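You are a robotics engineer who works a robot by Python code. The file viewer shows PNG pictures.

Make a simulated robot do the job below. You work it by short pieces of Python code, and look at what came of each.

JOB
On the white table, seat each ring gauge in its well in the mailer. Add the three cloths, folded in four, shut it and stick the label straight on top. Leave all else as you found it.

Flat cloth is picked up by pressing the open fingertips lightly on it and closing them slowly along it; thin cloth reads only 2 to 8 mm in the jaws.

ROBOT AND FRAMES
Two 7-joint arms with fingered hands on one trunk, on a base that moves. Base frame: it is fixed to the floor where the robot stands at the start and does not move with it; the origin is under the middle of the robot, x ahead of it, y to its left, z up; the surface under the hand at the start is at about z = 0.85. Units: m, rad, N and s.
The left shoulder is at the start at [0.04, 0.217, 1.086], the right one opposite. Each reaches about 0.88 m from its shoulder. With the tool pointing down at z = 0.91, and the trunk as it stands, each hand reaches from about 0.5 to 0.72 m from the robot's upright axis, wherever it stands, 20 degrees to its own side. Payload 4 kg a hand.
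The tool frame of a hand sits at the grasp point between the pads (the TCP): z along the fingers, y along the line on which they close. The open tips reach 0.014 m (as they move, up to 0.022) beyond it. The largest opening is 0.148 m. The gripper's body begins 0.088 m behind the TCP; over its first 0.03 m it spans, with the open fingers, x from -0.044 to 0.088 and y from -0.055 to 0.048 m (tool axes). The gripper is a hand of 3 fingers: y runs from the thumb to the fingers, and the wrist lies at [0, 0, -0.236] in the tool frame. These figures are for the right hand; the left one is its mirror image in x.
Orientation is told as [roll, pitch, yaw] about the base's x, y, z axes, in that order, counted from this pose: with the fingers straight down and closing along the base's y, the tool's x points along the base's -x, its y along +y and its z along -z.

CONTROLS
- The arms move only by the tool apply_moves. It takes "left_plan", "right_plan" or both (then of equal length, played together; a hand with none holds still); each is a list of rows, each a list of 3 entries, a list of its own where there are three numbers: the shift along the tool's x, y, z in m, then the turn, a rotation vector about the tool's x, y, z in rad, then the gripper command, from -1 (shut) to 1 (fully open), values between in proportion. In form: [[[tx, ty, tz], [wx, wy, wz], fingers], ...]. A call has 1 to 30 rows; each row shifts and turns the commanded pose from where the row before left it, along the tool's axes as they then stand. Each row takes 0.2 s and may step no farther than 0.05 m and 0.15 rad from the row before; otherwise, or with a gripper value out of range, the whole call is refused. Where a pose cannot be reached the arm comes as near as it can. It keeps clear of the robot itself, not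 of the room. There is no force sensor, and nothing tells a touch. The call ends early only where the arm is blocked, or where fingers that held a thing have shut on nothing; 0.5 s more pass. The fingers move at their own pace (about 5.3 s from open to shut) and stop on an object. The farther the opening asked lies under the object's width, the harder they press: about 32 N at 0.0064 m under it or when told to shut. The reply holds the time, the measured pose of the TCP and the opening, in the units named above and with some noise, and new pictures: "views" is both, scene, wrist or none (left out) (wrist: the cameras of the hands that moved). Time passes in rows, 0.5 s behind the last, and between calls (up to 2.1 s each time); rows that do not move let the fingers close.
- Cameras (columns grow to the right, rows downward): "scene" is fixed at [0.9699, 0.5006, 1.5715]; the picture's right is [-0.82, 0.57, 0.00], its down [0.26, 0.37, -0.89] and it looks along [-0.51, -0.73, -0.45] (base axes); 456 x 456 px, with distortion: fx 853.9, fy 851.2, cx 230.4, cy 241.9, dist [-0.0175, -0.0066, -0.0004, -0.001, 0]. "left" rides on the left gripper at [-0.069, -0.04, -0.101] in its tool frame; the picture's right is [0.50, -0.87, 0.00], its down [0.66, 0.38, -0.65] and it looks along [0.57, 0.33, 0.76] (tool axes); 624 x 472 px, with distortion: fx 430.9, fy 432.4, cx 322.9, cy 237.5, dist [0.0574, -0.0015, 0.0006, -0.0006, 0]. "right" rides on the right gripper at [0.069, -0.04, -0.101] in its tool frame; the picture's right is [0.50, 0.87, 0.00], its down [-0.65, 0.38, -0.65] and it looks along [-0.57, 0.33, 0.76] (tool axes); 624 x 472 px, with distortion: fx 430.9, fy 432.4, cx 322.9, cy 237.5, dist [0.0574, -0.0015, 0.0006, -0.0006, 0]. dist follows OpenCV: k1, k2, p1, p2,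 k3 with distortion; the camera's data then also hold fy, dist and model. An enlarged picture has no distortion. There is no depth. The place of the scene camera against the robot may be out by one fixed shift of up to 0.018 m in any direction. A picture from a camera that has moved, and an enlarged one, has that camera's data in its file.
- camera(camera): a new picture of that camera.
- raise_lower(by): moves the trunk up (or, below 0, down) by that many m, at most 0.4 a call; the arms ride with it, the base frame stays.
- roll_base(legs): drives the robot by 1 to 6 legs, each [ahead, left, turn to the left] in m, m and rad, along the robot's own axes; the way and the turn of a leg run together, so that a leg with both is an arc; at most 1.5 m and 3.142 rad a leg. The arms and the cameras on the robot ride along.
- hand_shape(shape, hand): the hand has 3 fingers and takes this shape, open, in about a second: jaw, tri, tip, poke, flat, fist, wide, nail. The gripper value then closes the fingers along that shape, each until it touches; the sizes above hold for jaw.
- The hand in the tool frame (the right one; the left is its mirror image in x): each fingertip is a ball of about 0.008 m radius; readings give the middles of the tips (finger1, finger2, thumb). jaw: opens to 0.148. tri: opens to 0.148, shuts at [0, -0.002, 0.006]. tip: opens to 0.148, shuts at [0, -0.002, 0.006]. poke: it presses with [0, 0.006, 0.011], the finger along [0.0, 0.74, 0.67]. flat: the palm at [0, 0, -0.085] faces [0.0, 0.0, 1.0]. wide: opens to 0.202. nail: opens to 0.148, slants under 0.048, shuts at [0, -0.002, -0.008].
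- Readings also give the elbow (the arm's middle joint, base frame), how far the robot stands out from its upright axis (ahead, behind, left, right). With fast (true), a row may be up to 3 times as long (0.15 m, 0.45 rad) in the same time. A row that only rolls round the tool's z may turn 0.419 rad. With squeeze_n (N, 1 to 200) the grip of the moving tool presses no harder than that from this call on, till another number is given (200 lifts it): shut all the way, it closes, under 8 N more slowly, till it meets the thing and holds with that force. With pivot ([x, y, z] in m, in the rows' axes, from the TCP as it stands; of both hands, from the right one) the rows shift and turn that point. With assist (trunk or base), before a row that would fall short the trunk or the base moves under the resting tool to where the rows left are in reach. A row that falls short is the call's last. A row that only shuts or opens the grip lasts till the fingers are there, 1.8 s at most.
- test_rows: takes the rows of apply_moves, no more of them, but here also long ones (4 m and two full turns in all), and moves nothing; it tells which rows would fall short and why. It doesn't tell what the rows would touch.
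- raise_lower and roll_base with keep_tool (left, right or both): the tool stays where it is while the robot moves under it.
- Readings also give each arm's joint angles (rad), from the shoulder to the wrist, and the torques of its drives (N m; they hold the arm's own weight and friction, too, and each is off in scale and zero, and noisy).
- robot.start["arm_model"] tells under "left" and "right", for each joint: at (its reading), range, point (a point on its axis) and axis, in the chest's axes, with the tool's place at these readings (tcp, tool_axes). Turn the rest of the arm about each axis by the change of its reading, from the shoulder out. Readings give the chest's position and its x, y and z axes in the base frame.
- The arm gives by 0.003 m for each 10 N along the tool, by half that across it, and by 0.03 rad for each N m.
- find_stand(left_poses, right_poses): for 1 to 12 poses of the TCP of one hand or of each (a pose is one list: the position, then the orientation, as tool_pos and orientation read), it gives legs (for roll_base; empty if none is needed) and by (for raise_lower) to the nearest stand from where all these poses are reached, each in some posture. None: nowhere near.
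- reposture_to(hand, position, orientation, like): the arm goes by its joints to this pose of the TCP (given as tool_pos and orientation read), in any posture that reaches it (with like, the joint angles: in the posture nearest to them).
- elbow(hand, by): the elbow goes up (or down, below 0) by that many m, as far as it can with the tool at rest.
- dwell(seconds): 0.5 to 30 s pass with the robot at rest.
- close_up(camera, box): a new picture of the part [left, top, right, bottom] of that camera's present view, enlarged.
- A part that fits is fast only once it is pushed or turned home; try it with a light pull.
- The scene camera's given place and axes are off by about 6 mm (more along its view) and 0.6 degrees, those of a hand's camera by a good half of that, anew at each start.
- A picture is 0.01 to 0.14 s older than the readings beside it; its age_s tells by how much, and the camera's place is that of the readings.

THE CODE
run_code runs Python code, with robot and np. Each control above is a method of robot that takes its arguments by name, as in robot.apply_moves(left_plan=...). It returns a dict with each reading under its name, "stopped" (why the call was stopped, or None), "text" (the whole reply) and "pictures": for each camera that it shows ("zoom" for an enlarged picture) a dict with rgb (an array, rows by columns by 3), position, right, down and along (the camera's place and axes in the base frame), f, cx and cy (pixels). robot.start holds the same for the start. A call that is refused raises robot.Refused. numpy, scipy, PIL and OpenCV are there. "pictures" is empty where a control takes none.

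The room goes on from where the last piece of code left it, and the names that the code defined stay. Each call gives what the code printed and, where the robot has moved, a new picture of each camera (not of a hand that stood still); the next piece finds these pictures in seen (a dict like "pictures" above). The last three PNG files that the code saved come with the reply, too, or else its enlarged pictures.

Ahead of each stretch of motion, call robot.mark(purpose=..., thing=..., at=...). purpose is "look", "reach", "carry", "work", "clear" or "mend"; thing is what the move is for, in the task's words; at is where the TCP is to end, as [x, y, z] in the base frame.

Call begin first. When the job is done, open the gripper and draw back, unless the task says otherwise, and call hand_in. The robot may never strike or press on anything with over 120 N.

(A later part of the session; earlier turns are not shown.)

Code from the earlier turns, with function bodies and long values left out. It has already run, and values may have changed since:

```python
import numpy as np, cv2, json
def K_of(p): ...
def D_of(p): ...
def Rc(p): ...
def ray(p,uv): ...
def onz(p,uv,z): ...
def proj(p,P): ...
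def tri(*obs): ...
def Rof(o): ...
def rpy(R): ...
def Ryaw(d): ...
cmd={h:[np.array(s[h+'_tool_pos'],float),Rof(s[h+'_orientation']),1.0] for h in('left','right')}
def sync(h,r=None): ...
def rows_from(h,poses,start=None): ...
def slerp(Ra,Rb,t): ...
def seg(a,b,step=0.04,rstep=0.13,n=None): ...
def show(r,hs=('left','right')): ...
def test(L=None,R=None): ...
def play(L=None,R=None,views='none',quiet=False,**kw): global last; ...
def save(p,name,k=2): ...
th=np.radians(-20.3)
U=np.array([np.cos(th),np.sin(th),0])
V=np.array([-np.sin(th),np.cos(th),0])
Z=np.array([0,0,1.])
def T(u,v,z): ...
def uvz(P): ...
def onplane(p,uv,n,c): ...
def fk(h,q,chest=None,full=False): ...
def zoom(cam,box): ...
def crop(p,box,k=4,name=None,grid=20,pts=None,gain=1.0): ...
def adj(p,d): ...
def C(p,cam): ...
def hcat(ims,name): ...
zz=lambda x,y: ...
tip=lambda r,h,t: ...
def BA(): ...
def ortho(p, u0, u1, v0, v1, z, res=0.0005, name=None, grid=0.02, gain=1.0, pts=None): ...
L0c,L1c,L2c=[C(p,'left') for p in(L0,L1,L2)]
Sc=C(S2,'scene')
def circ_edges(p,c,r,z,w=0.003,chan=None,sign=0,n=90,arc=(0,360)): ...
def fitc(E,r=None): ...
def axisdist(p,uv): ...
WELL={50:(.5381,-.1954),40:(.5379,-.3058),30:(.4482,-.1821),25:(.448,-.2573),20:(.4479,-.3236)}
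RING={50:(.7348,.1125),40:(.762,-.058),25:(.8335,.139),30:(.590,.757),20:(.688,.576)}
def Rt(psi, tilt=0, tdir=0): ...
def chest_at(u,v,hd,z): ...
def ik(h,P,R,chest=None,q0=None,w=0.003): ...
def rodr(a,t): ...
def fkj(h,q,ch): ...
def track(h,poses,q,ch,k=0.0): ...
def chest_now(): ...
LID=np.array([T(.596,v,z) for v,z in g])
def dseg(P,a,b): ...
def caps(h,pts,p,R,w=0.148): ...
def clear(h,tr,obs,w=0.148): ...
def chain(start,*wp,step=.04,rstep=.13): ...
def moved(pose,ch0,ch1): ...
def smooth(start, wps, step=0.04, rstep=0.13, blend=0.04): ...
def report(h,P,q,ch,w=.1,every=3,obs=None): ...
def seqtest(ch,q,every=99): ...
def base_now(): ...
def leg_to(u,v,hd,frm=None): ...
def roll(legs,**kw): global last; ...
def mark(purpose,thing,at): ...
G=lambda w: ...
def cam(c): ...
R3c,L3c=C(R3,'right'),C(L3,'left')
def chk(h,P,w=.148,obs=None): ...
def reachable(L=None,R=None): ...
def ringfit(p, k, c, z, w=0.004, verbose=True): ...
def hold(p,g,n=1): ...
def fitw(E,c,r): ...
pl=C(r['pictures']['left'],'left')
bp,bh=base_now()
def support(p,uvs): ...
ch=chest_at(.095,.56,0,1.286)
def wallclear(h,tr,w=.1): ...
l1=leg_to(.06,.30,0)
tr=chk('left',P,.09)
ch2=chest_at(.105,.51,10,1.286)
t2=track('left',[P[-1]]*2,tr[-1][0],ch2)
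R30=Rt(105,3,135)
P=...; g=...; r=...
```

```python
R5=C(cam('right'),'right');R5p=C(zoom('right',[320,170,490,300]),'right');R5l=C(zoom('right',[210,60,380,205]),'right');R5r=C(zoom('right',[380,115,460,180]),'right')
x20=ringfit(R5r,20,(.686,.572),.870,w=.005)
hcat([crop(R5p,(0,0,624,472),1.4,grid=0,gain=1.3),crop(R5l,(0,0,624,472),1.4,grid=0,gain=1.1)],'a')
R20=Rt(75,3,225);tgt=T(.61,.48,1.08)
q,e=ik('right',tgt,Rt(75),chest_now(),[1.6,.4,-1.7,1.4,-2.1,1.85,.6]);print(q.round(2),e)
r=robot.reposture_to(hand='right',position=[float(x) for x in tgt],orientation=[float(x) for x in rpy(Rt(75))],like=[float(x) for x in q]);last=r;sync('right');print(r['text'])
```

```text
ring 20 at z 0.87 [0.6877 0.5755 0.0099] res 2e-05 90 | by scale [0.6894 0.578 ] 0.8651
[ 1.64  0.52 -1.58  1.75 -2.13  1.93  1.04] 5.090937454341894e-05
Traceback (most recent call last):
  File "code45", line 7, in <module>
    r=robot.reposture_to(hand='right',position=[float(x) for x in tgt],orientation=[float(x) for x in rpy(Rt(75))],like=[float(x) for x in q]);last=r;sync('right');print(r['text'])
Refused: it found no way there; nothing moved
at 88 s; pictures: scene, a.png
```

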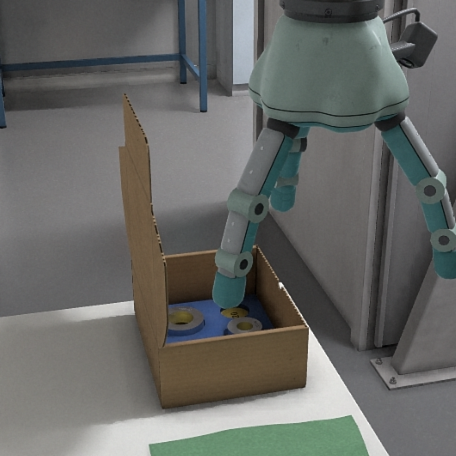

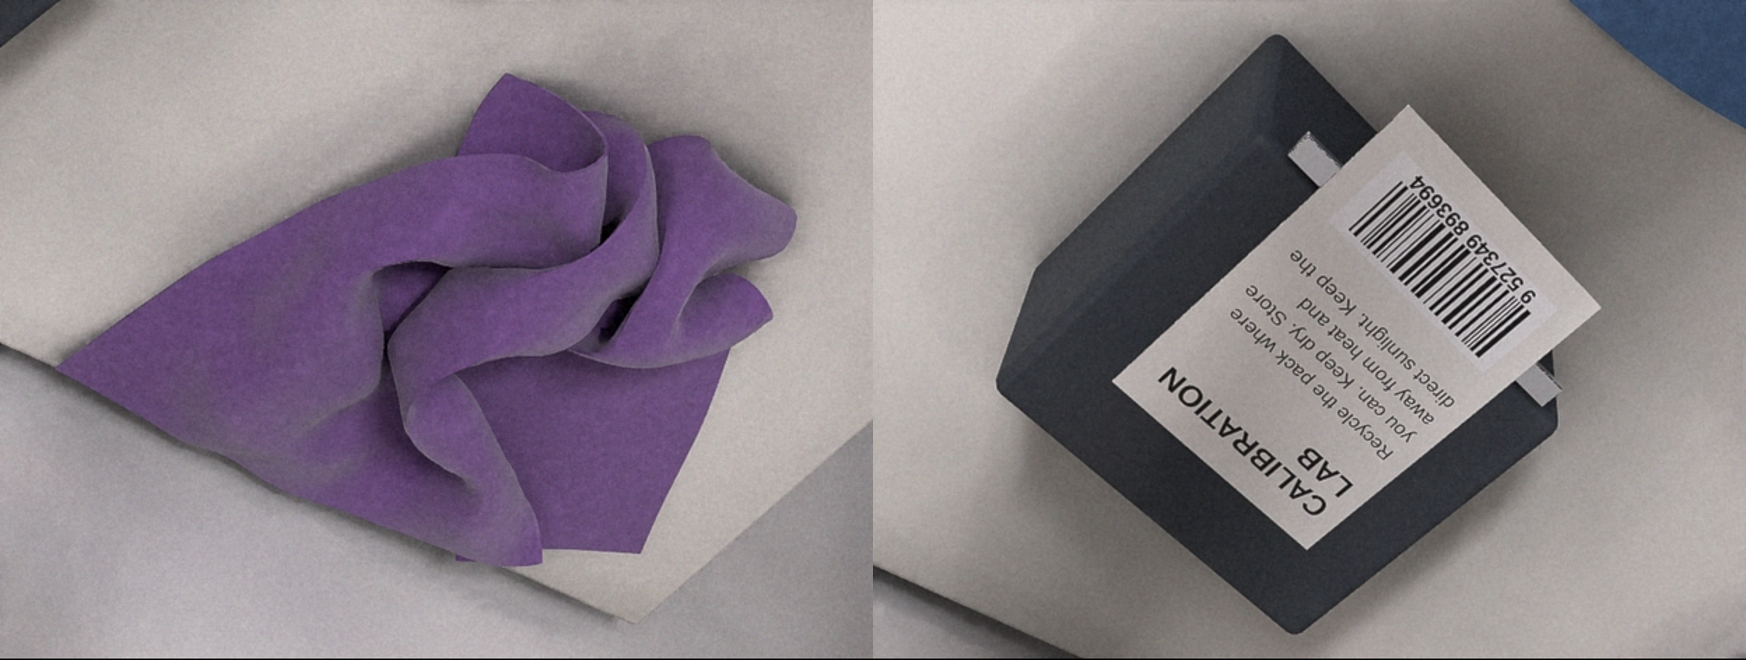

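```python
ch=chest_now();qs=np.array(last['right_joint angles']);p0=cmd['right'][0]
def jpath(h,qa,qb,n=30):
    out=[]
    for t in np.linspace(0,1,n):
        q=qa+(qb-qa)*t;p,R,pts,J=fkj(h,q,ch);out.append((q,0,pts,p,R))
    return out
cands=[]
for ax in(.25,.30,.35,.42):
  for ay in(-.3,-.4,-.5):
    for z in(1.1,1.25):
      for psi in(40,75):
        tg=ch[0]*[1,1,0]+ch[1]@np.array([ax,ay,0]);tg[2]=z
        q,e=ik('right',tg,Rt(psi),ch,[1.6,.9,-1.6,1.9,-2.0,1.9,.6])
        if e>.002:continue
        tr=jpath('right',qs,q);Pp=np.array([t[3] for t in tr]);dev=max(dseg(x[None],p0,tg) for x in Pp)
        cands.append((round(dev,3),ax,ay,z,psi,round(min(z,p0[2])-Pp[:,2].min(),3),clear('right',tr,LID),q.round(2),tg))
for c in sorted(cands,key=lambda c:c[0])[:25]:print(c[:8],uvz(c[8]).round(2))
```

```text
(np.float64(0.063), 0.25, -0.5, 1.25, 75, np.float64(0.0), (0.164, 'fing', 29), array([ 0.61,  1.94, -0.22,  1.98, -1.94,  2.28, -0.08])) [0.44 0.06 1.25]
(np.float64(0.066), 0.25, -0.5, 1.25, 40, np.float64(0.0), (0.162, 'fing', 29), array([ 0.64,  1.9 , -0.21,  1.98, -2.02,  2.37,  0.49])) [0.44 0.06 1.25]
(np.float64(0.113), 0.3, -0.4, 1.25, 40, np.float64(0.031), (0.164, 'fing', 22), array([ 2.26,  1.36, -1.62,  2.1 , -2.27,  2.72,  0.72])) [0.47 0.17 1.25]
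(np.float64(0.113), 0.3, -0.4, 1.25, 75, np.float64(0.033), (0.153, 'fing', 20), array([ 2.33,  1.36, -1.7 ,  2.1 , -2.23,  2.68,  0.14])) [0.47 0.17 1.25]
(np.float64(0.115), 0.25, -0.4, 1.25, 40, np.float64(0.028), (0.193, 'fing', 23), array([ 2.54,  1.45, -1.81,  2.23, -2.24,  2.81,  0.7 ])) [0.42 0.16 1.25]
(np.float64(0.115), 0.25, -0.4, 1.25, 75, np.float64(0.028), (0.181, 'fing', 21), array([ 2.54,  1.45, -1.81,  2.23, -2.24,  2.81,  0.09])) [0.42 0.16 1.25]
(np.float64(0.118), 0.35, -0.5, 1.25, 75, np.float64(0.057), (0.075, 'fing', 21), array([ 2.52,  1.36, -2.04,  1.72, -2.41,  2.66, -0.3 ])) [0.54 0.08 1.25]
(np.float64(0.12), 0.35, -0.5, 1.25, 40, np.float64(0.054), (0.081, 'fing', 24), array([ 2.45,  1.36, -1.95,  1.72, -2.47,  2.71,  0.27])) [0.54 0.08 1.25]
(np.float64(0.132), 0.35, -0.4, 1.25, 75, np.float64(0.044), (0.126, 'fing', 19), array([ 2.28,  1.26, -1.74,  1.96, -2.18,  2.54,  0.17])) [0.52 0.18 1.25]
(np.float64(0.133), 0.35, -0.4, 1.25, 40, np.float64(0.042), (0.135, 'fing', 21), array([ 2.21,  1.26, -1.66,  1.96, -2.23,  2.59,  0.75])) [0.52 0.18 1.25]
(np.float64(0.135), 0.25, -0.3, 1.25, 40, np.float64(0.015), (0.225, 'elbow', 27), array([ 2.09,  1.2 , -1.29,  2.38, -1.81,  2.47,  1.43])) [0.41 0.26 1.25]
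(np.float64(0.136), 0.25, -0.3, 1.25, 75, np.float64(0.015), (0.225, 'fing', 16), array([ 2.13,  1.2 , -1.34,  2.38, -1.79,  2.44,  0.83])) [0.41 0.26 1.25]
(np.float64(0.147), 0.3, -0.3, 1.25, 40, np.float64(0.026), (0.21, 'fing', 18), array([ 2.07,  1.14, -1.38,  2.25, -1.94,  2.47,  1.32])) [0.46 0.27 1.25]
(np.float64(0.147), 0.42, -0.5, 1.25, 75, np.float64(0.075), (0.041, 'fing', 20), array([ 2.34,  1.19, -1.99,  1.48, -2.25,  2.43, -0.22])) [0.61 0.09 1.25]
(np.float64(0.148), 0.3, -0.3, 1.25, 75, np.float64(0.026), (0.194, 'fing', 17), array([ 2.12,  1.14, -1.45,  2.25, -1.9 ,  2.42,  0.72])) [0.46 0.27 1.25]
(np.float64(0.149), 0.42, -0.5, 1.25, 40, np.float64(0.071), (0.043, 'fing', 21), array([ 2.29,  1.2 , -1.91,  1.48, -2.32,  2.48,  0.35])) [0.61 0.09 1.25]
(np.float64(0.16), 0.25, -0.5, 1.1, 75, np.float64(0.0), (0.095, 'fing', 26), array([ 1.55,  1.79, -1.37,  2.18, -2.19,  2.12,  0.1 ])) [0.44 0.06 1.1 ]
(np.float64(0.163), 0.25, -0.5, 1.1, 40, np.float64(0.0), (0.101, 'fing', 29), array([ 1.61,  1.79, -1.42,  2.18, -2.21,  2.14,  0.69])) [0.44 0.06 1.1 ]
(np.float64(0.167), 0.25, -0.4, 1.1, 40, np.float64(-0.0), (0.166, 'fing', 24), array([ 1.71,  1.64, -1.48,  2.45, -2.14,  2.13,  1.13])) [0.42 0.16 1.1 ]
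(np.float64(0.167), 0.25, -0.4, 1.1, 75, np.float64(0.0), (0.147, 'fing', 22), array([ 1.69,  1.64, -1.47,  2.45, -2.14,  2.13,  0.52])) [0.42 0.16 1.1 ]
(np.float64(0.167), 0.3, -0.5, 1.1, 75, np.float64(0.0), (0.064, 'fing', 25), array([ 1.63,  1.65, -1.45,  2.05, -2.23,  2.14,  0.1 ])) [0.49 0.07 1.1 ]
(np.float64(0.168), 0.3, -0.5, 1.1, 40, np.float64(0.0), (0.065, 'fing', 29), array([ 1.66,  1.65, -1.48,  2.05, -2.24,  2.15,  0.71])) [0.49 0.07 1.1 ]
(np.float64(0.17), 0.42, -0.4, 1.25, 75, np.float64(0.062), (0.089, 'fing', 18), array([ 2.22,  1.11, -1.8 ,  1.72, -2.14,  2.39,  0.15])) [0.59 0.19 1.25]
(np.float64(0.171), 0.35, -0.3, 1.25, 40, np.float64(0.037), (0.178, 'fing', 17), array([ 2.06,  1.07, -1.46,  2.09, -2.02,  2.44,  1.22])) [0.51 0.28 1.25]
(np.float64(0.171), 0.35, -0.3, 1.25, 75, np.float64(0.038), (0.164, 'fing', 16), array([ 2.11,  1.07, -1.54,  2.09, -1.97,  2.38,  0.64])) [0.51 0.28 1.25]
at 88 s; pictures: none, as the robot has not moved
```

```python
done=False
for (ax,ay,z) in[(.35,-.3,1.22),(.35,-.3,1.25),(.3,-.3,1.25),(.3,-.4,1.25)]:
    tg=ch[0]*[1,1,0]+ch[1]@np.array([ax,ay,0]);tg[2]=z
    q,e=ik('right',tg,Rt(75),ch,[1.9,1.0,-1.5,2.0,-2.0,2.2,.6])
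    try:
        r=robot.reposture_to(hand='right',position=[float(x) for x in tg],orientation=[float(x) for x in rpy(Rt(75))],like=[float(x) for x in q]);done=True;break
    except robot.Refused as ex: print(ax,ay,z,ex)
if done:
    last=r;cmd['right'][0]=tg;cmd['right'][1]=Rt(75);show(r)
    g=G(.068)
    P=smooth(cmd['right'],[(T(.66,.53,1.04),Rt(75),g),(T(.686,.573,.97),Rt(75),g),(T(.686,.573,.92),Rt(75),g)])
    tr=chk('right',P);print(wallclear('right',tr))
    if r['stopped'] is None and r['right_joint angles'][1]<1.5 and reachable(R=P):
        r=play(R=P,views='wrist');pz=C(zoom('right',[230,20,420,210]),'right');x20=ringfit(pz,20,(.686,.573),.870,w=.005);print(uvz(r['right_tool_pos']))
```

```text
t 93.8 stopped None
left [0.7718, 0.5189, 1.0201] [ 1.7 -2.9 84.5] w 0.0577 err [-0.0003 -0.0003  0.0001] q [1.539, 0.621, -1.618, 1.841, -2.217, 1.909, 0.696]
right [0.5695, 0.0828, 1.2198] [ 0.  -0.2 54.6] w 0.1479 err [-0.0002 -0.0006 -0.0002] q [1.993, 1.1, -1.463, 2.162, -2.004, 2.346, 0.698]
right rows 14 maxerr 0.0 clear (0.215, 'elbow', 1) qend [ 1.34  0.15 -1.57  1.07 -2.28  1.71  0.84] elbow [0.54 0.34 1.2 ]
(0.162, 'fing', 13)
t 97.9 stopped None
right [0.8427, 0.2988, 0.9196] [ 0.  -0.1 54.6] w 0.0679 err [ 0.0005 -0.0006 -0.0004] q [1.344, 0.164, -1.581, 1.105, -2.274, 1.707, 0.867]
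ring 20 at z 0.87 [0.6853 0.5731 0.0099] res 2e-05 89 | by scale [0.6851 0.5737] 0.8687
[0.6867 0.5726 0.9196]
at 98 s; pictures: scene, right, 113_zoom.png
```

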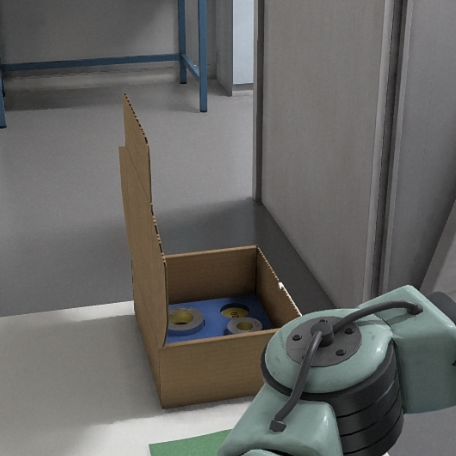

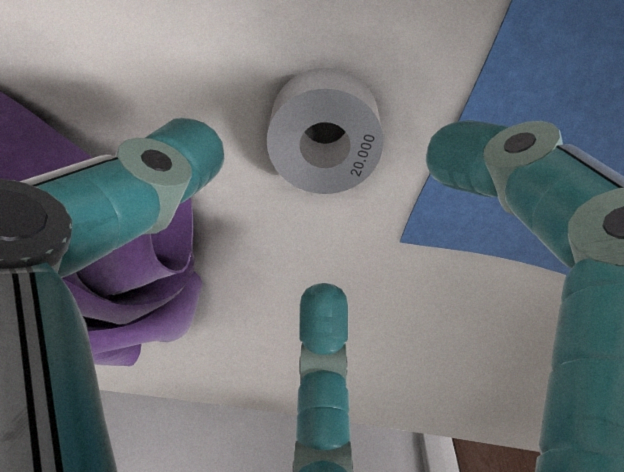

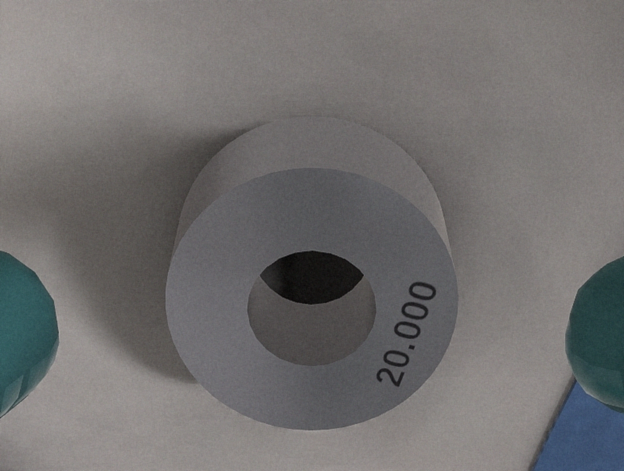

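```python
P=smooth(cmd['right'],[(T(.6850,.5733,.870),R20,G(.058))],step=.02)
P+=hold(P[-1],G(.036),1)
r=play(R=P);print(r['right_fingertips'])
if r['right_grip_width']>.037:
    g=cmd['right'][2];mark('carry','ring gauge 20',T(*WELL[20],.88))
    P=smooth(cmd['right'],[(T(.685,.5733,.94),R20,g),(T(.64,.52,1.01),R20,g),(T(.555,.275,1.03),Rt(85,3,235),g)],step=.04)
    chk('right',P);r=play(R=P)
    l1=leg_to(.03,.30,0);l2=leg_to(.03,0,0,frm=(T(.03,.30,0)[:2],th));print(l1,l2)
    r=roll([l1,l2]);print(r['left_joint angles'],r['right_joint angles'])
```

```text
t 100.2 stopped None
right [0.8416, 0.3001, 0.869] [ 1.4  2.7 54.6] w 0.0426 err [ 0.0002  0.0001 -0.001 ] q [1.274, 0.082, -1.613, 0.916, -2.264, 1.662, 0.794]
[[0.0224, 0.0139, 0.0031], [-0.0232, 0.0137, 0.0042], [0.0001, -0.0262, 0.0042]]
right rows 13 maxerr 0.0 clear (0.17, 'elbow', 10) qend [ 1.57  1.08 -1.64  2.09 -2.2   1.89  0.67] elbow [0.43 0.04 1.28]
t 104.0 stopped None
right [0.6158, 0.0646, 1.0299] [ 1.4  2.5 64.7] w 0.0426 err [-0.0001 -0.0008 -0.0001] q [1.562, 1.077, -1.623, 2.11, -2.213, 1.909, 0.677]
[-0.09118230220841375, -0.20135180377398093, -0.1701640430457423] [1.1792889821432139e-17, -0.29999999999999993, 0.0]
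t 107.3 stopped None base [0.0281 0.0053 0.    ] hd -0.22989225735431565 [0.0282, -0.0048, -0.356] chest [ 0.0347 -0.0034  1.2854]
left [0.5044 0.1645 1.0203] [ 1.7189 -3.094  94.7845]
right [ 0.4323 -0.3102  1.0295] [ 1.3751  2.4064 75.0175]
[1.538, 0.63, -1.618, 1.845, -2.217, 1.906, 0.693] [1.564, 1.068, -1.621, 2.114, -2.215, 1.915, 0.686]
at 107 s; pictures: scene, right, left
```

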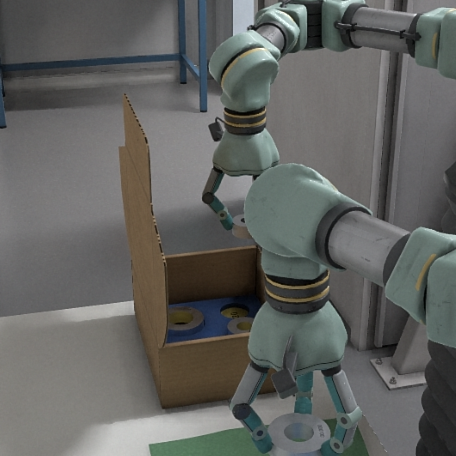

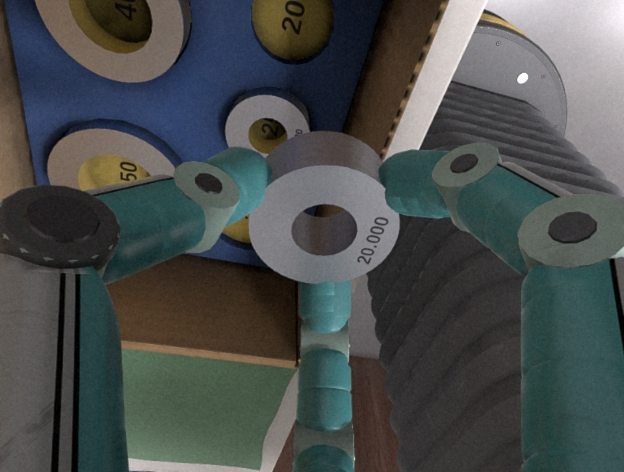

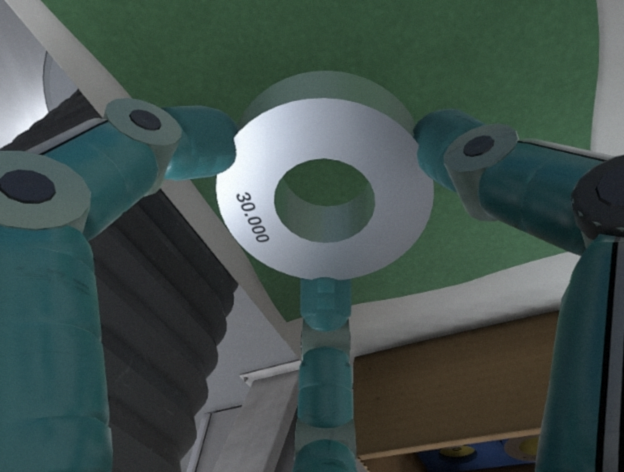

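```python
pr=C(cam('right'),'right');pl=C(cam('left'),'left')
def joint(h,p,uv,az,side,half=.0105):
    R=Rof(last[h+'_orientation']);tp=np.array(last[h+'_tool_pos']);sx=1 if h=='right' else -1
    d=R@np.array([sx*np.cos(np.radians(az)),np.sin(np.radians(az)),0]);n=np.cross(R[:,2],d);n*=np.sign((np.array(p['position'])-tp)@n)
    X=onplane(p,uv,n,tp@n+half)-tp;return round(X@d,4),round(X@R[:,2],4)
print('right pip',joint('right',pr,(572,226),30,1),'dip',joint('right',pr,(464,163),30,1,.0095),'edge',joint('right',pr,(630,226),30,1),'thumb pip',joint('right',pr,(62,222),270,1,.0115))
print('left pip',joint('left',pl,(27,187),30,1),'dip',joint('left',pl,(145,121),30,1,.0095))
prz=C(zoom('right',[200,0,480,210]),'right')
E=circ_edges(prz,WELL[20],.0235,.867,chan=[0,0,1],sign=1,w=.004,arc=(-20,200));print(fitc(E),WELL[20])
ringfit(prz,25,(.447,-.258),.878)
hcat([ortho(pr,.37,.62,-.39,-.11,.867,gain=1.6,res=.0004),ortho(pr,.37,.5,-.39,-.11,.95,gain=1.6,res=.0004,grid=.01)],'a')
print(last['right_fingertips'],last['left_fingertips'])
```

```text
right pip (np.float64(0.0547), np.float64(-0.0442)) dip (np.float64(0.0438), np.float64(-0.0137)) edge (np.float64(0.0613), np.float64(-0.0482)) thumb pip (np.float64(0.0551), np.float64(-0.0452))
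left pip (np.float64(0.0581), np.float64(-0.0461)) dip (np.float64(0.0503), np.float64(-0.0137))
(array([ 0.446 , -0.3251,  0.0234]), np.float64(8.617066884708709e-05)) (0.4479, -0.3236)
ring 25 at z 0.878 [ 0.4473 -0.2588  0.0124] res 4e-05 82 | by scale [ 0.4472 -0.2573] 0.8749
[[0.0223, 0.0127, 0.0039], [-0.0232, 0.0137, 0.0042], [0.0005, -0.0269, 0.004]] [[-0.0316, 0.0171, 0.005], [0.0291, 0.0154, 0.0056], [0.0009, -0.0359, 0.0047]]
at 107 s; pictures: a.png
```

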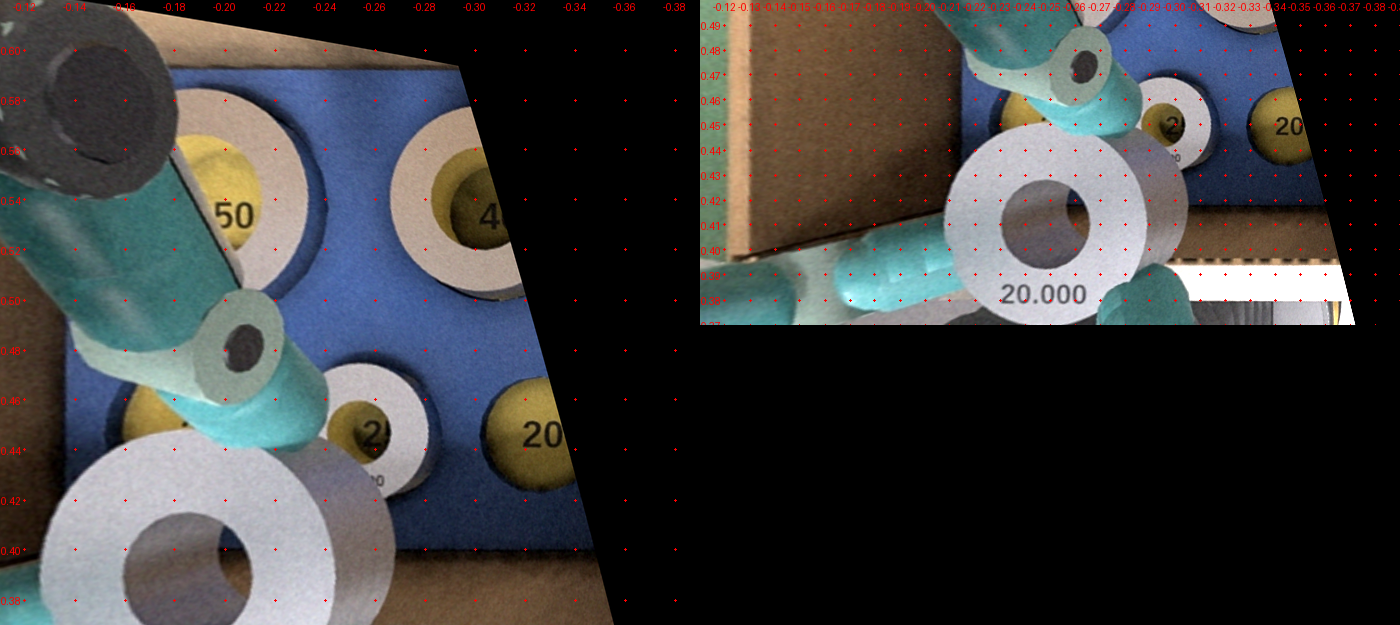

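```python
def ring_in_tool(h,k,Rpick,box):
    p=C(zoom(h,box),h);tp=np.array(last[h+'_tool_pos']);R=Rof(last[h+'_orientation']);M=Rpick@R.T
    q=dict(p);q['position']=tp+M@(p['position']-tp)
    for a in('right','down','along'):q[a]=M@p[a]
    tc=uvz(tp);x=ringfit(q,k,tc[:2],tc[2]-.001)
    o=uvz(q['position']);z=tc[2]-.001;sc=k/2000/x[2];top=np.r_[o[:2]+(x[:2]-o[:2])*sc,o[2]-(o[2]-z)*sc]
    return Rpick.T@(T(*top)-tp),Rpick.T@Z
def pose_for(top_t,n_t,R,well,zb):
    n=R@n_t;b=T(*well,.867)+n*(zb-.867)/n[2];return b+.02*n-R@top_t
t20,n20=ring_in_tool('right',20,R20,[230,110,420,300]);print(t20,n20)
Rp20=Rt(75,8.5,235);w20=np.array([.446,-.3251]);g=cmd['right'][2]
pa=pose_for(t20,n20,Rp20,w20,.8745);print(uvz(pa))
P=smooth(cmd['right'],[(pa+T(.012,.012,.075),Rp20,g),(pa+T(.002,.002,.02),Rp20,g),(pa,Rp20,g)],step=.025,blend=.02)
chk('right',P)
if reachable(R=P):
    r=play(R=P,views='both');tc=uvz(r['right_tool_pos']);print(tc)
    pz=C(zoom('right',[210,40,440,300]),'right')
    ortho(pz,.40,.49,-.37,-.28,.867,res=.00012,grid=.01,gain=2.2,name='a')
    sz=C(zoom('scene',[190,240,290,340]),'scene');crop(sz,(0,0,456,456),2,'b',gain=1.5,grid=0)
```

```text
ring 20 at z 1.0285000000000002 [ 0.4304 -0.3077  0.0102] res 4e-05 90 | by scale [ 0.4308 -0.3089] 1.0301
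[-0.0008  0.0018 -0.0006] [ 0.0453  0.0262 -0.9986]
[ 0.4488 -0.3241  0.8938]
right rows 7 maxerr 0.0 clear (0.05, 'fing', 3) qend [ 1.3   0.94 -1.72  1.87 -2.36  1.7   0.72] elbow [ 0.3  -0.5   1.22]
t 109.2 stopped None
right [0.3089, -0.4581, 0.8947] [ 3.   8.  54.9] w 0.0426 err [0.0005 0.0016 0.0009] q [1.299, 0.955, -1.712, 1.885, -2.367, 1.712, 0.717]
[ 0.4486 -0.3225  0.8947]
at 109 s; pictures: scene, right, a.png, b.png
```

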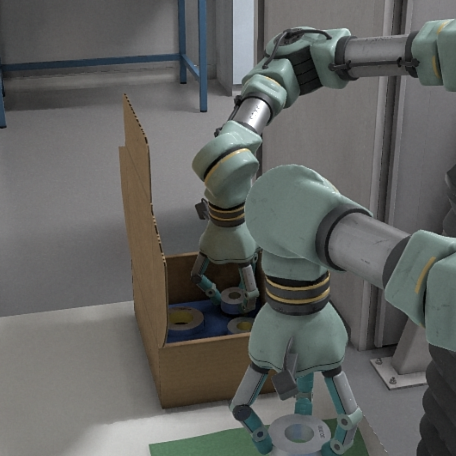

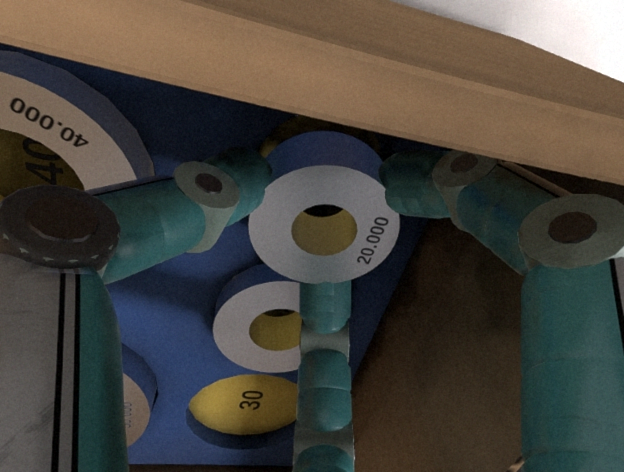

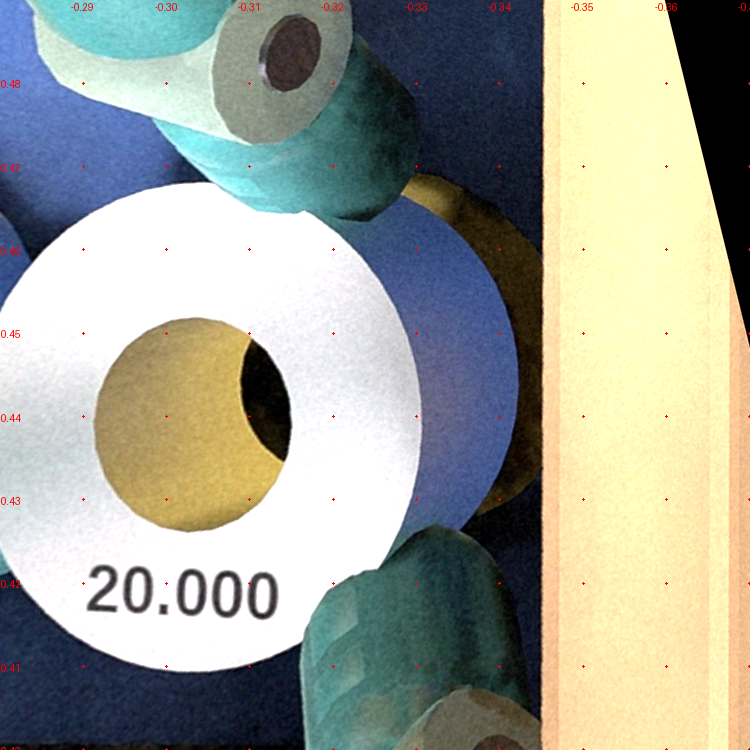

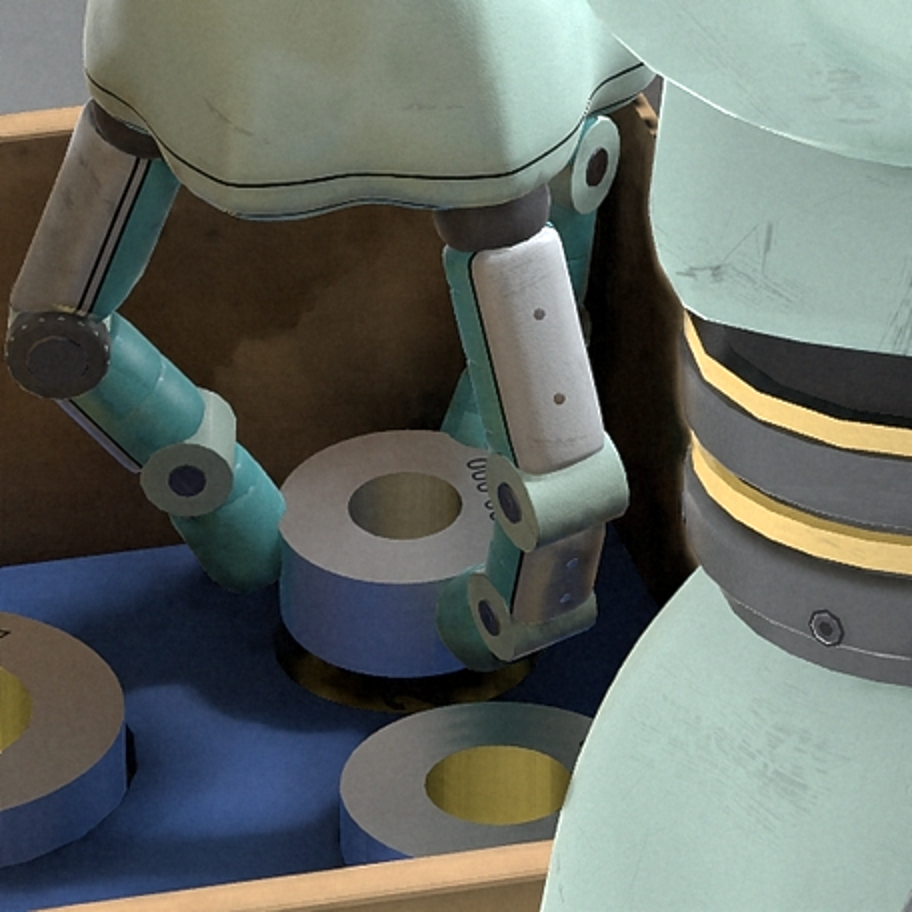

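```python
E=np.r_[circ_edges(pz,w20,.0235,.867,chan=[-1,0,1],sign=1,arc=(305,345),n=25,w=.0015),circ_edges(pz,w20,.0235,.867,chan=[-1,0,1],sign=1,arc=(217,234),n=15,w=.0015)]
wm,e,n=fitw(E,w20,.0235);print(wm,e,n)
t20b,_=ring_in_tool('right',20,R20,[230,110,420,300]);print(t20b)
def ring_bottom(h,top_t,n_t):
    R=Rof(last[h+'_orientation']);n=R@n_t;b=np.array(last[h+'_tool_pos'])+R@top_t-.02*n
    return uvz(b),uvz(b-n*(b[2]-.867)/n[2])
print(ring_bottom('right',t20b,n20))
```

```text
[ 0.4467 -0.3248] 7e-05 36
ring 20 at z 0.8937 [ 0.447  -0.3199  0.0102] res 4e-05 90 | by scale [ 0.4474 -0.3211] 0.8953
[-0.001   0.0015 -0.0006]
(array([ 0.4465, -0.3228,  0.8754]), array([ 0.4461, -0.3235,  0.867 ]))
at 109 s; pictures: 128_zoom.png
```

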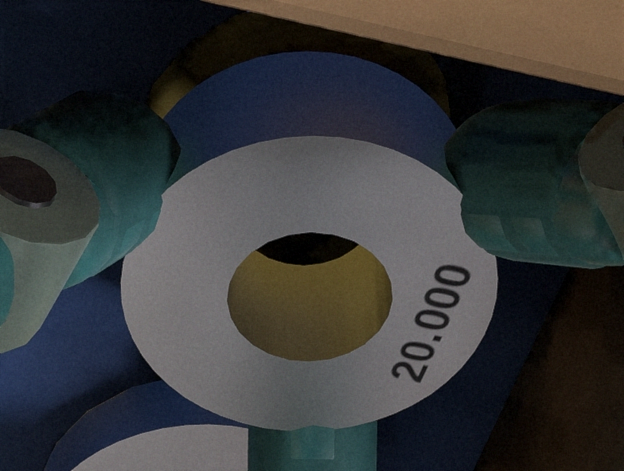

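```python
n=Rp20@n20;p=cmd['right'][0]+T(.0005,-.001,0)
P=chain(cmd['right'],(p-n*.004,Rp20,g),(p-n*.0128,Rp20,g),step=.0045)
r=play(R=P);t20b,_=ring_in_tool('right',20,R20,[230,110,420,300]);print(t20b,ring_bottom('right',t20b,n20))
sz=C(zoom('scene',[200,270,280,350]),'scene')
```

```text
t 110.1 stopped None
right [0.3082, -0.4597, 0.8828] [ 3.   8.  54.9] w 0.0426 err [0.0006 0.0019 0.0017] q [1.272, 0.949, -1.712, 1.864, -2.374, 1.684, 0.721]
ring 20 at z 0.8818 [ 0.4469 -0.3219  0.0102] res 4e-05 90 | by scale [ 0.4474 -0.3232] 0.8835
[-0.0007  0.0014 -0.0007] (array([ 0.4464, -0.3248,  0.8635]), array([ 0.4466, -0.3245,  0.867 ]))
at 110 s; pictures: scene, right, 130_zoom.png, 131_zoom.png
```

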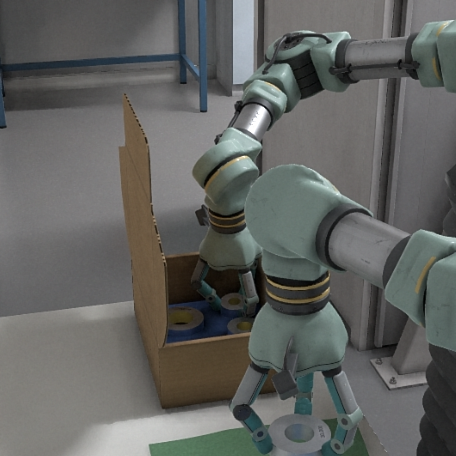

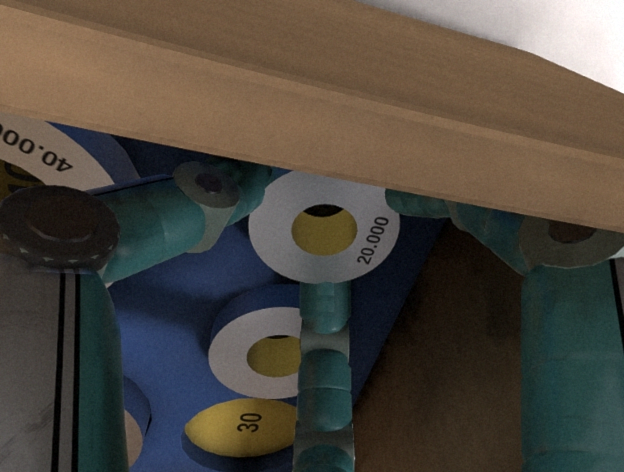

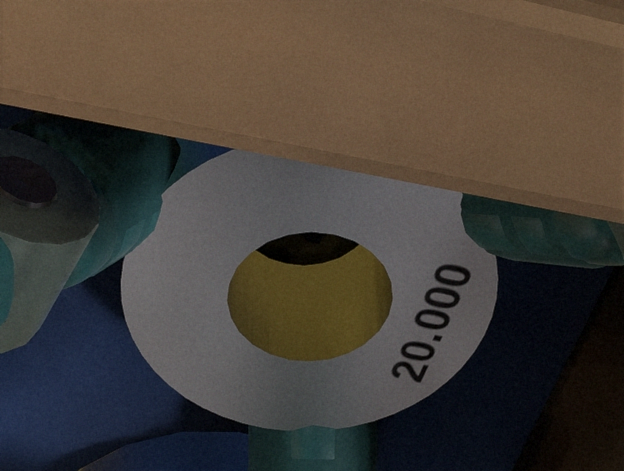

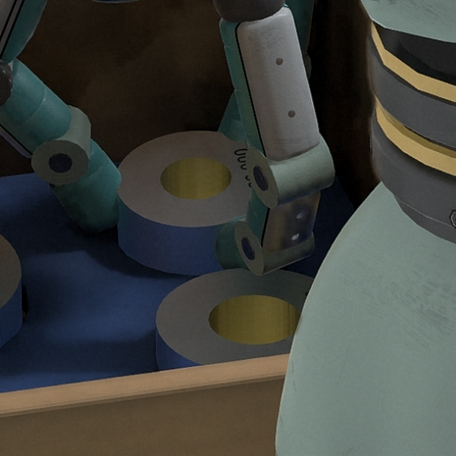

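```python
mark('clear','ring gauge 20',T(.45,-.40,1.04))
g=G(.0515);p=cmd['right'][0];up=-Rp20[:,2]
P=hold(cmd['right'],g,2)+smooth(cmd['right'],[(p+up*.03,Rp20,g),(p+up*.09+T(.003,.003,0),Rp20,g)],step=.025,blend=.0)
r=play(R=P,views='wrist');A4=C(r['pictures']['right'],'right');A4z=C(zoom('right',[230,20,430,200]),'right');ringfit(A4z,20,(.4467,-.3248),.878)
t30,n30=ring_in_tool('left',30,R30,[200,60,450,290]);print(t30,n30)
sz=C(zoom('scene',[200,270,280,350]),'scene')
```

```text
t 112.7 stopped None
right [0.3221, -0.4505, 0.9704] [ 2.9  8.  54.9] w 0.051 err [-0.0003  0.0017  0.0003] q [1.461, 0.955, -1.688, 1.944, -2.306, 1.88, 0.661]
ring 20 at z 0.878 [ 0.4459 -0.3254  0.0099] res 1e-05 90 | by scale [ 0.4455 -0.3248] 0.876
ring 30 at z 1.0191000000000001 [0.5045 0.1663 0.0149] res 3e-05 90 | by scale [0.5044 0.1659] 1.0185
[ 0.0003 -0.0002  0.0016] [-0.0453  0.0262 -0.9986]
at 113 s; pictures: scene, right, 134_zoom.png, 135_zoom.png, 136_zoom.png
```

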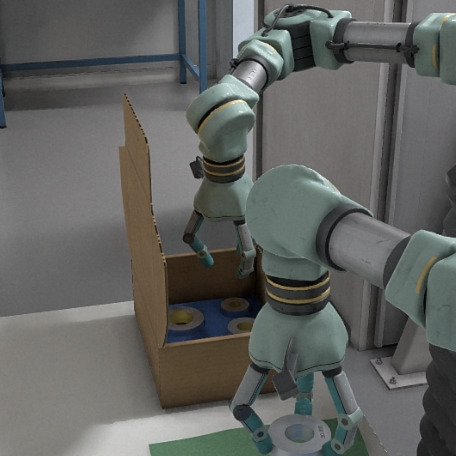

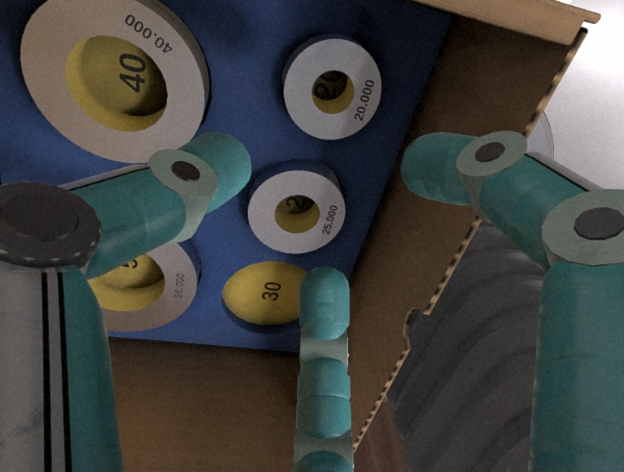

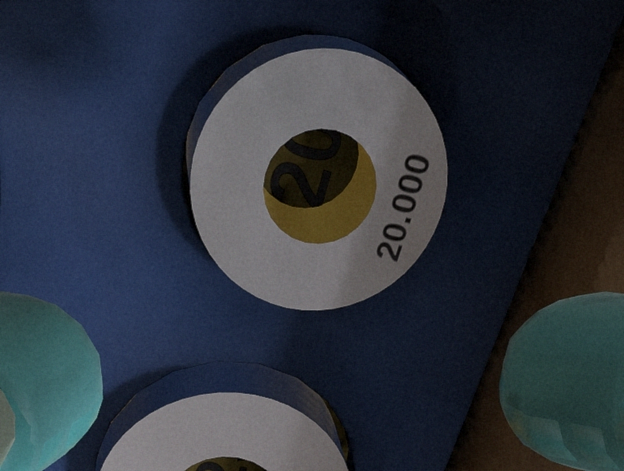

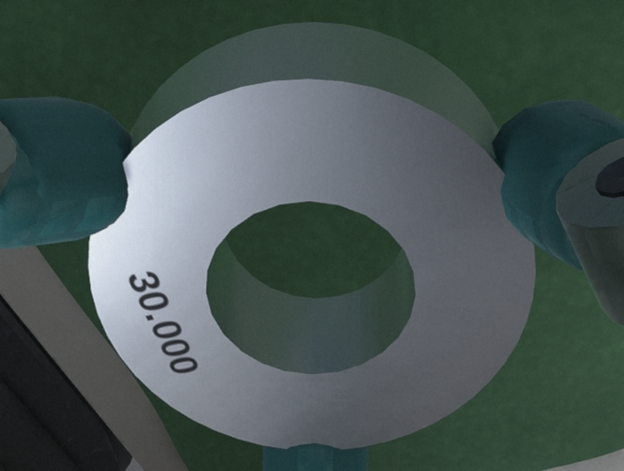

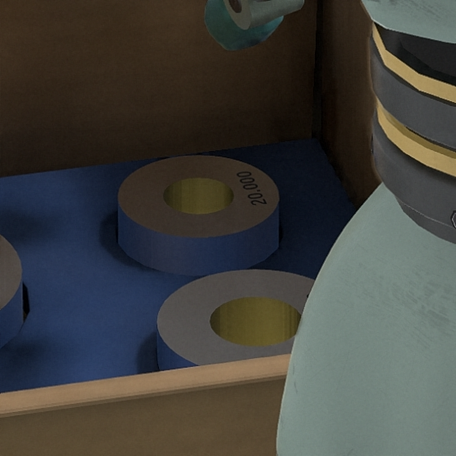

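```python
E=circ_edges(A4,(.4465,-.1835),.0323,.867,chan=[0,0,1],sign=1,w=.003,arc=(-80,130));w30,e,n=fitw(E,(.4465,-.1835),.0323);print(w30,e,n)
w30=np.array([.4467,-.1838]);Rp30=Rt(102,8.5,135);g=cmd['left'][2]
mark('carry','ring gauge 30',T(*w30,.885))
pa=pose_for(t30-[0,0,.001],n30,Rp30,w30,.876)
PL=smooth(cmd['left'],[(T(.47,-.05,1.02),Rt(100,4,135),g),(pa+T(.014,-.014,.10),Rp30,g),(pa+T(.003,-.003,.025),Rp30,g),(pa,Rp30,g)],step=.03,blend=.025)
PR=smooth(cmd['right'],[(T(.455,-.33,1.02),Rt(75,4,235),G(.0515)),(T(.42,-.41,1.05),Rt(70),G(.0515))],step=.03)
tl=chk('left',PL,.06);chk('right',PR,.06)
if reachable(PL,PR) and clear('left',tl,LID,.06)[0]>.01:
    r=play(PL,PR,views='both')
    pz=C(zoom('left',[190,10,460,300]),'left')
    ortho(pz,.40,.50,-.235,-.135,.867,res=.00013,grid=.01,gain=2.2,name='a')
    t30b,_=ring_in_tool('left',30,R30,[200,60,450,290]);print(t30b,ring_bottom('left',t30b,n30))
    prz=C(zoom('right',[200,60,440,330]),'right');crop(prz,(0,0,624,472),1.5,'b',gain=1.8,grid=0)
```

```text
[ 0.4464 -0.1834] 0.00022 90
left rows 18 maxerr 0.0357 clear (0.058, 'wrist', 11) qend [ 1.31 -0.3  -1.74  1.09 -2.23  1.8   1.06] elbow [0.4  0.08 1.19]
right rows 6 maxerr 0.0 clear (0.069, 'wrist', 0) qend [ 1.6   1.33 -1.61  2.01 -2.17  1.89  0.42] elbow [ 0.18 -0.56  1.29]
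t 117.6 stopped None
left [0.3577, -0.328, 0.8969] [ 4.5 -6.9 81.4] w 0.0574 err [0.0014 0.0016 0.0004] q [1.25, -0.374, -1.649, 0.942, -2.365, 1.88, 0.953]
right [0.2514, -0.5285, 1.0507] [ 0.1  0.2 49.7] w 0.051 err [-0.0003  0.0017  0.0007] q [1.6, 1.326, -1.593, 2.037, -2.185, 1.918, 0.436]
ring 30 at z 0.8959 [ 0.4494 -0.1833  0.0149] res 4e-05 90 | by scale [ 0.4492 -0.1837] 0.8952
[0.0003 0.0001 0.0016] (array([ 0.4477, -0.1824,  0.8753]), array([ 0.4472, -0.1819,  0.867 ]))
at 118 s; pictures: scene, right, left, a.png, b.png
```

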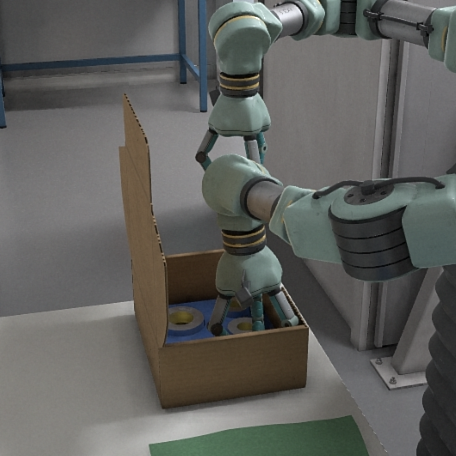

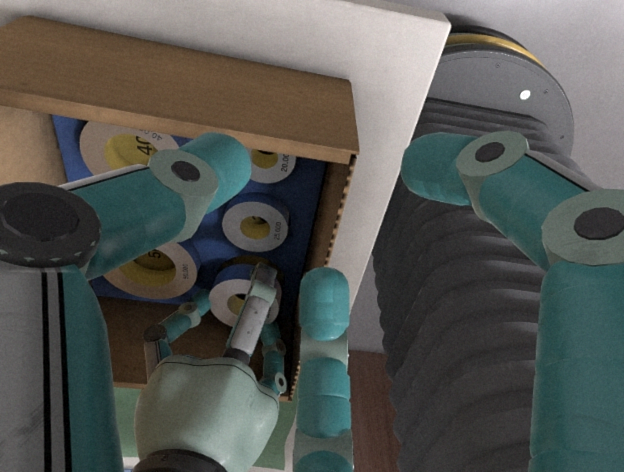

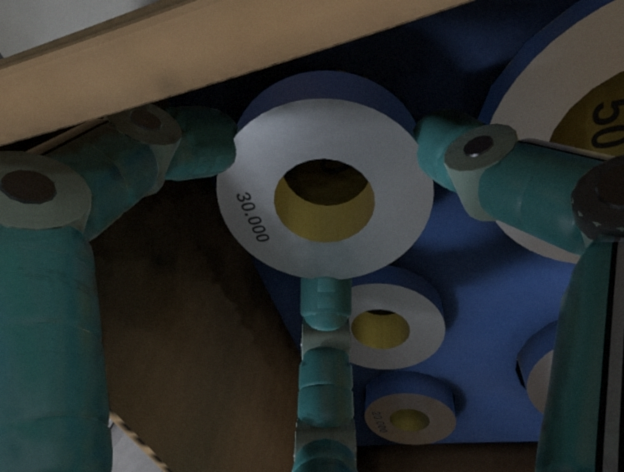

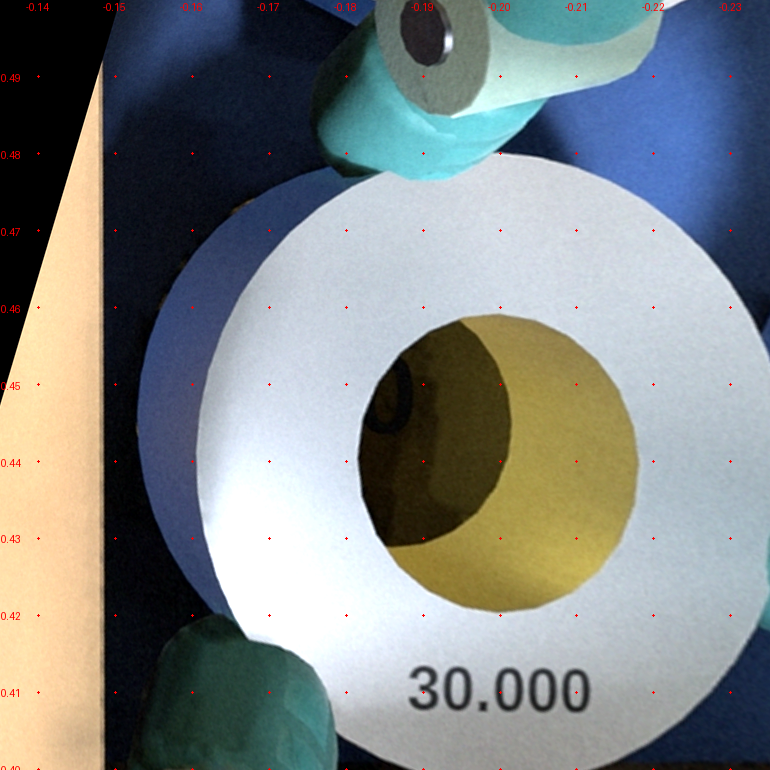

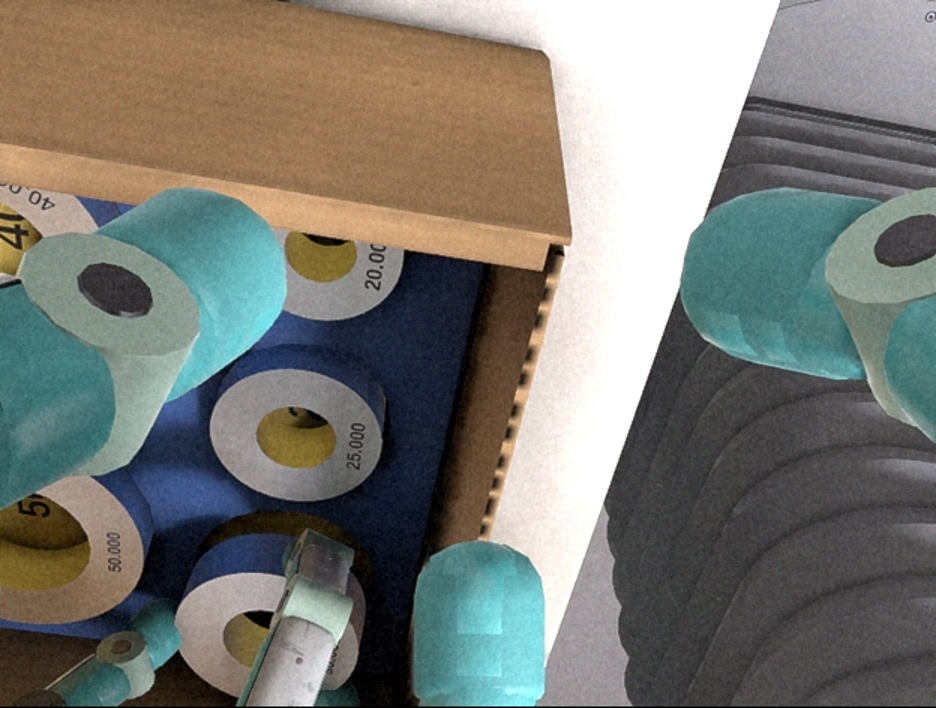

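```python
pl=C(cam('left'),'left')
ringfit(C(zoom('left',[330,270,470,380]),'left'),25,(.447,-.26),.878)
prz=C(zoom('right',[195,240,305,330]),'right')
E=circ_edges(prz,w30,.0323,.867,chan=[-1,0,1],sign=1,arc=(205,310),n=50,w=.003);print('well by right',fitw(E,w30,.0323))
b,_=ring_bottom('left',t30b,n30);n=Rof(last['left_orientation'])@n30
e1=np.cross(n,U);e1/=np.linalg.norm(e1);e2=np.cross(n,e1);A=np.radians(np.arange(0,360,6))
circ=lambda c,r:c+r*(np.cos(A)[:,None]*e1+np.sin(A)[:,None]*e2)
pts=np.r_[circ(T(*b),.0315),circ(T(*b)+.02*n,.0315),circ(T(*b)+.02*n,.015)]
a=crop(prz,(0,0,624,472),1.5,pts=np.r_[proj(prz,pts),proj(prz,[T(*x,.867) for x in E])],gain=2,grid=0)
E2=circ_edges(pz,(.447,-.185),.0323,.867,chan=[-1,0,1],sign=1,arc=(30,100),n=40,w=.0015)
bimg=ortho(pz,.42,.49,-.19,-.14,.867,res=.0001,grid=.01,gain=6)
hcat([a,bimg],'a')
```

```text
ring 25 at z 0.878 [ 0.4478 -0.2593  0.0124] res 3e-05 89 | by scale [ 0.4474 -0.2608] 0.8766
well by right (array([ 0.4469, -0.1833]), 0.00011, 50)
at 118 s; pictures: a.png
```

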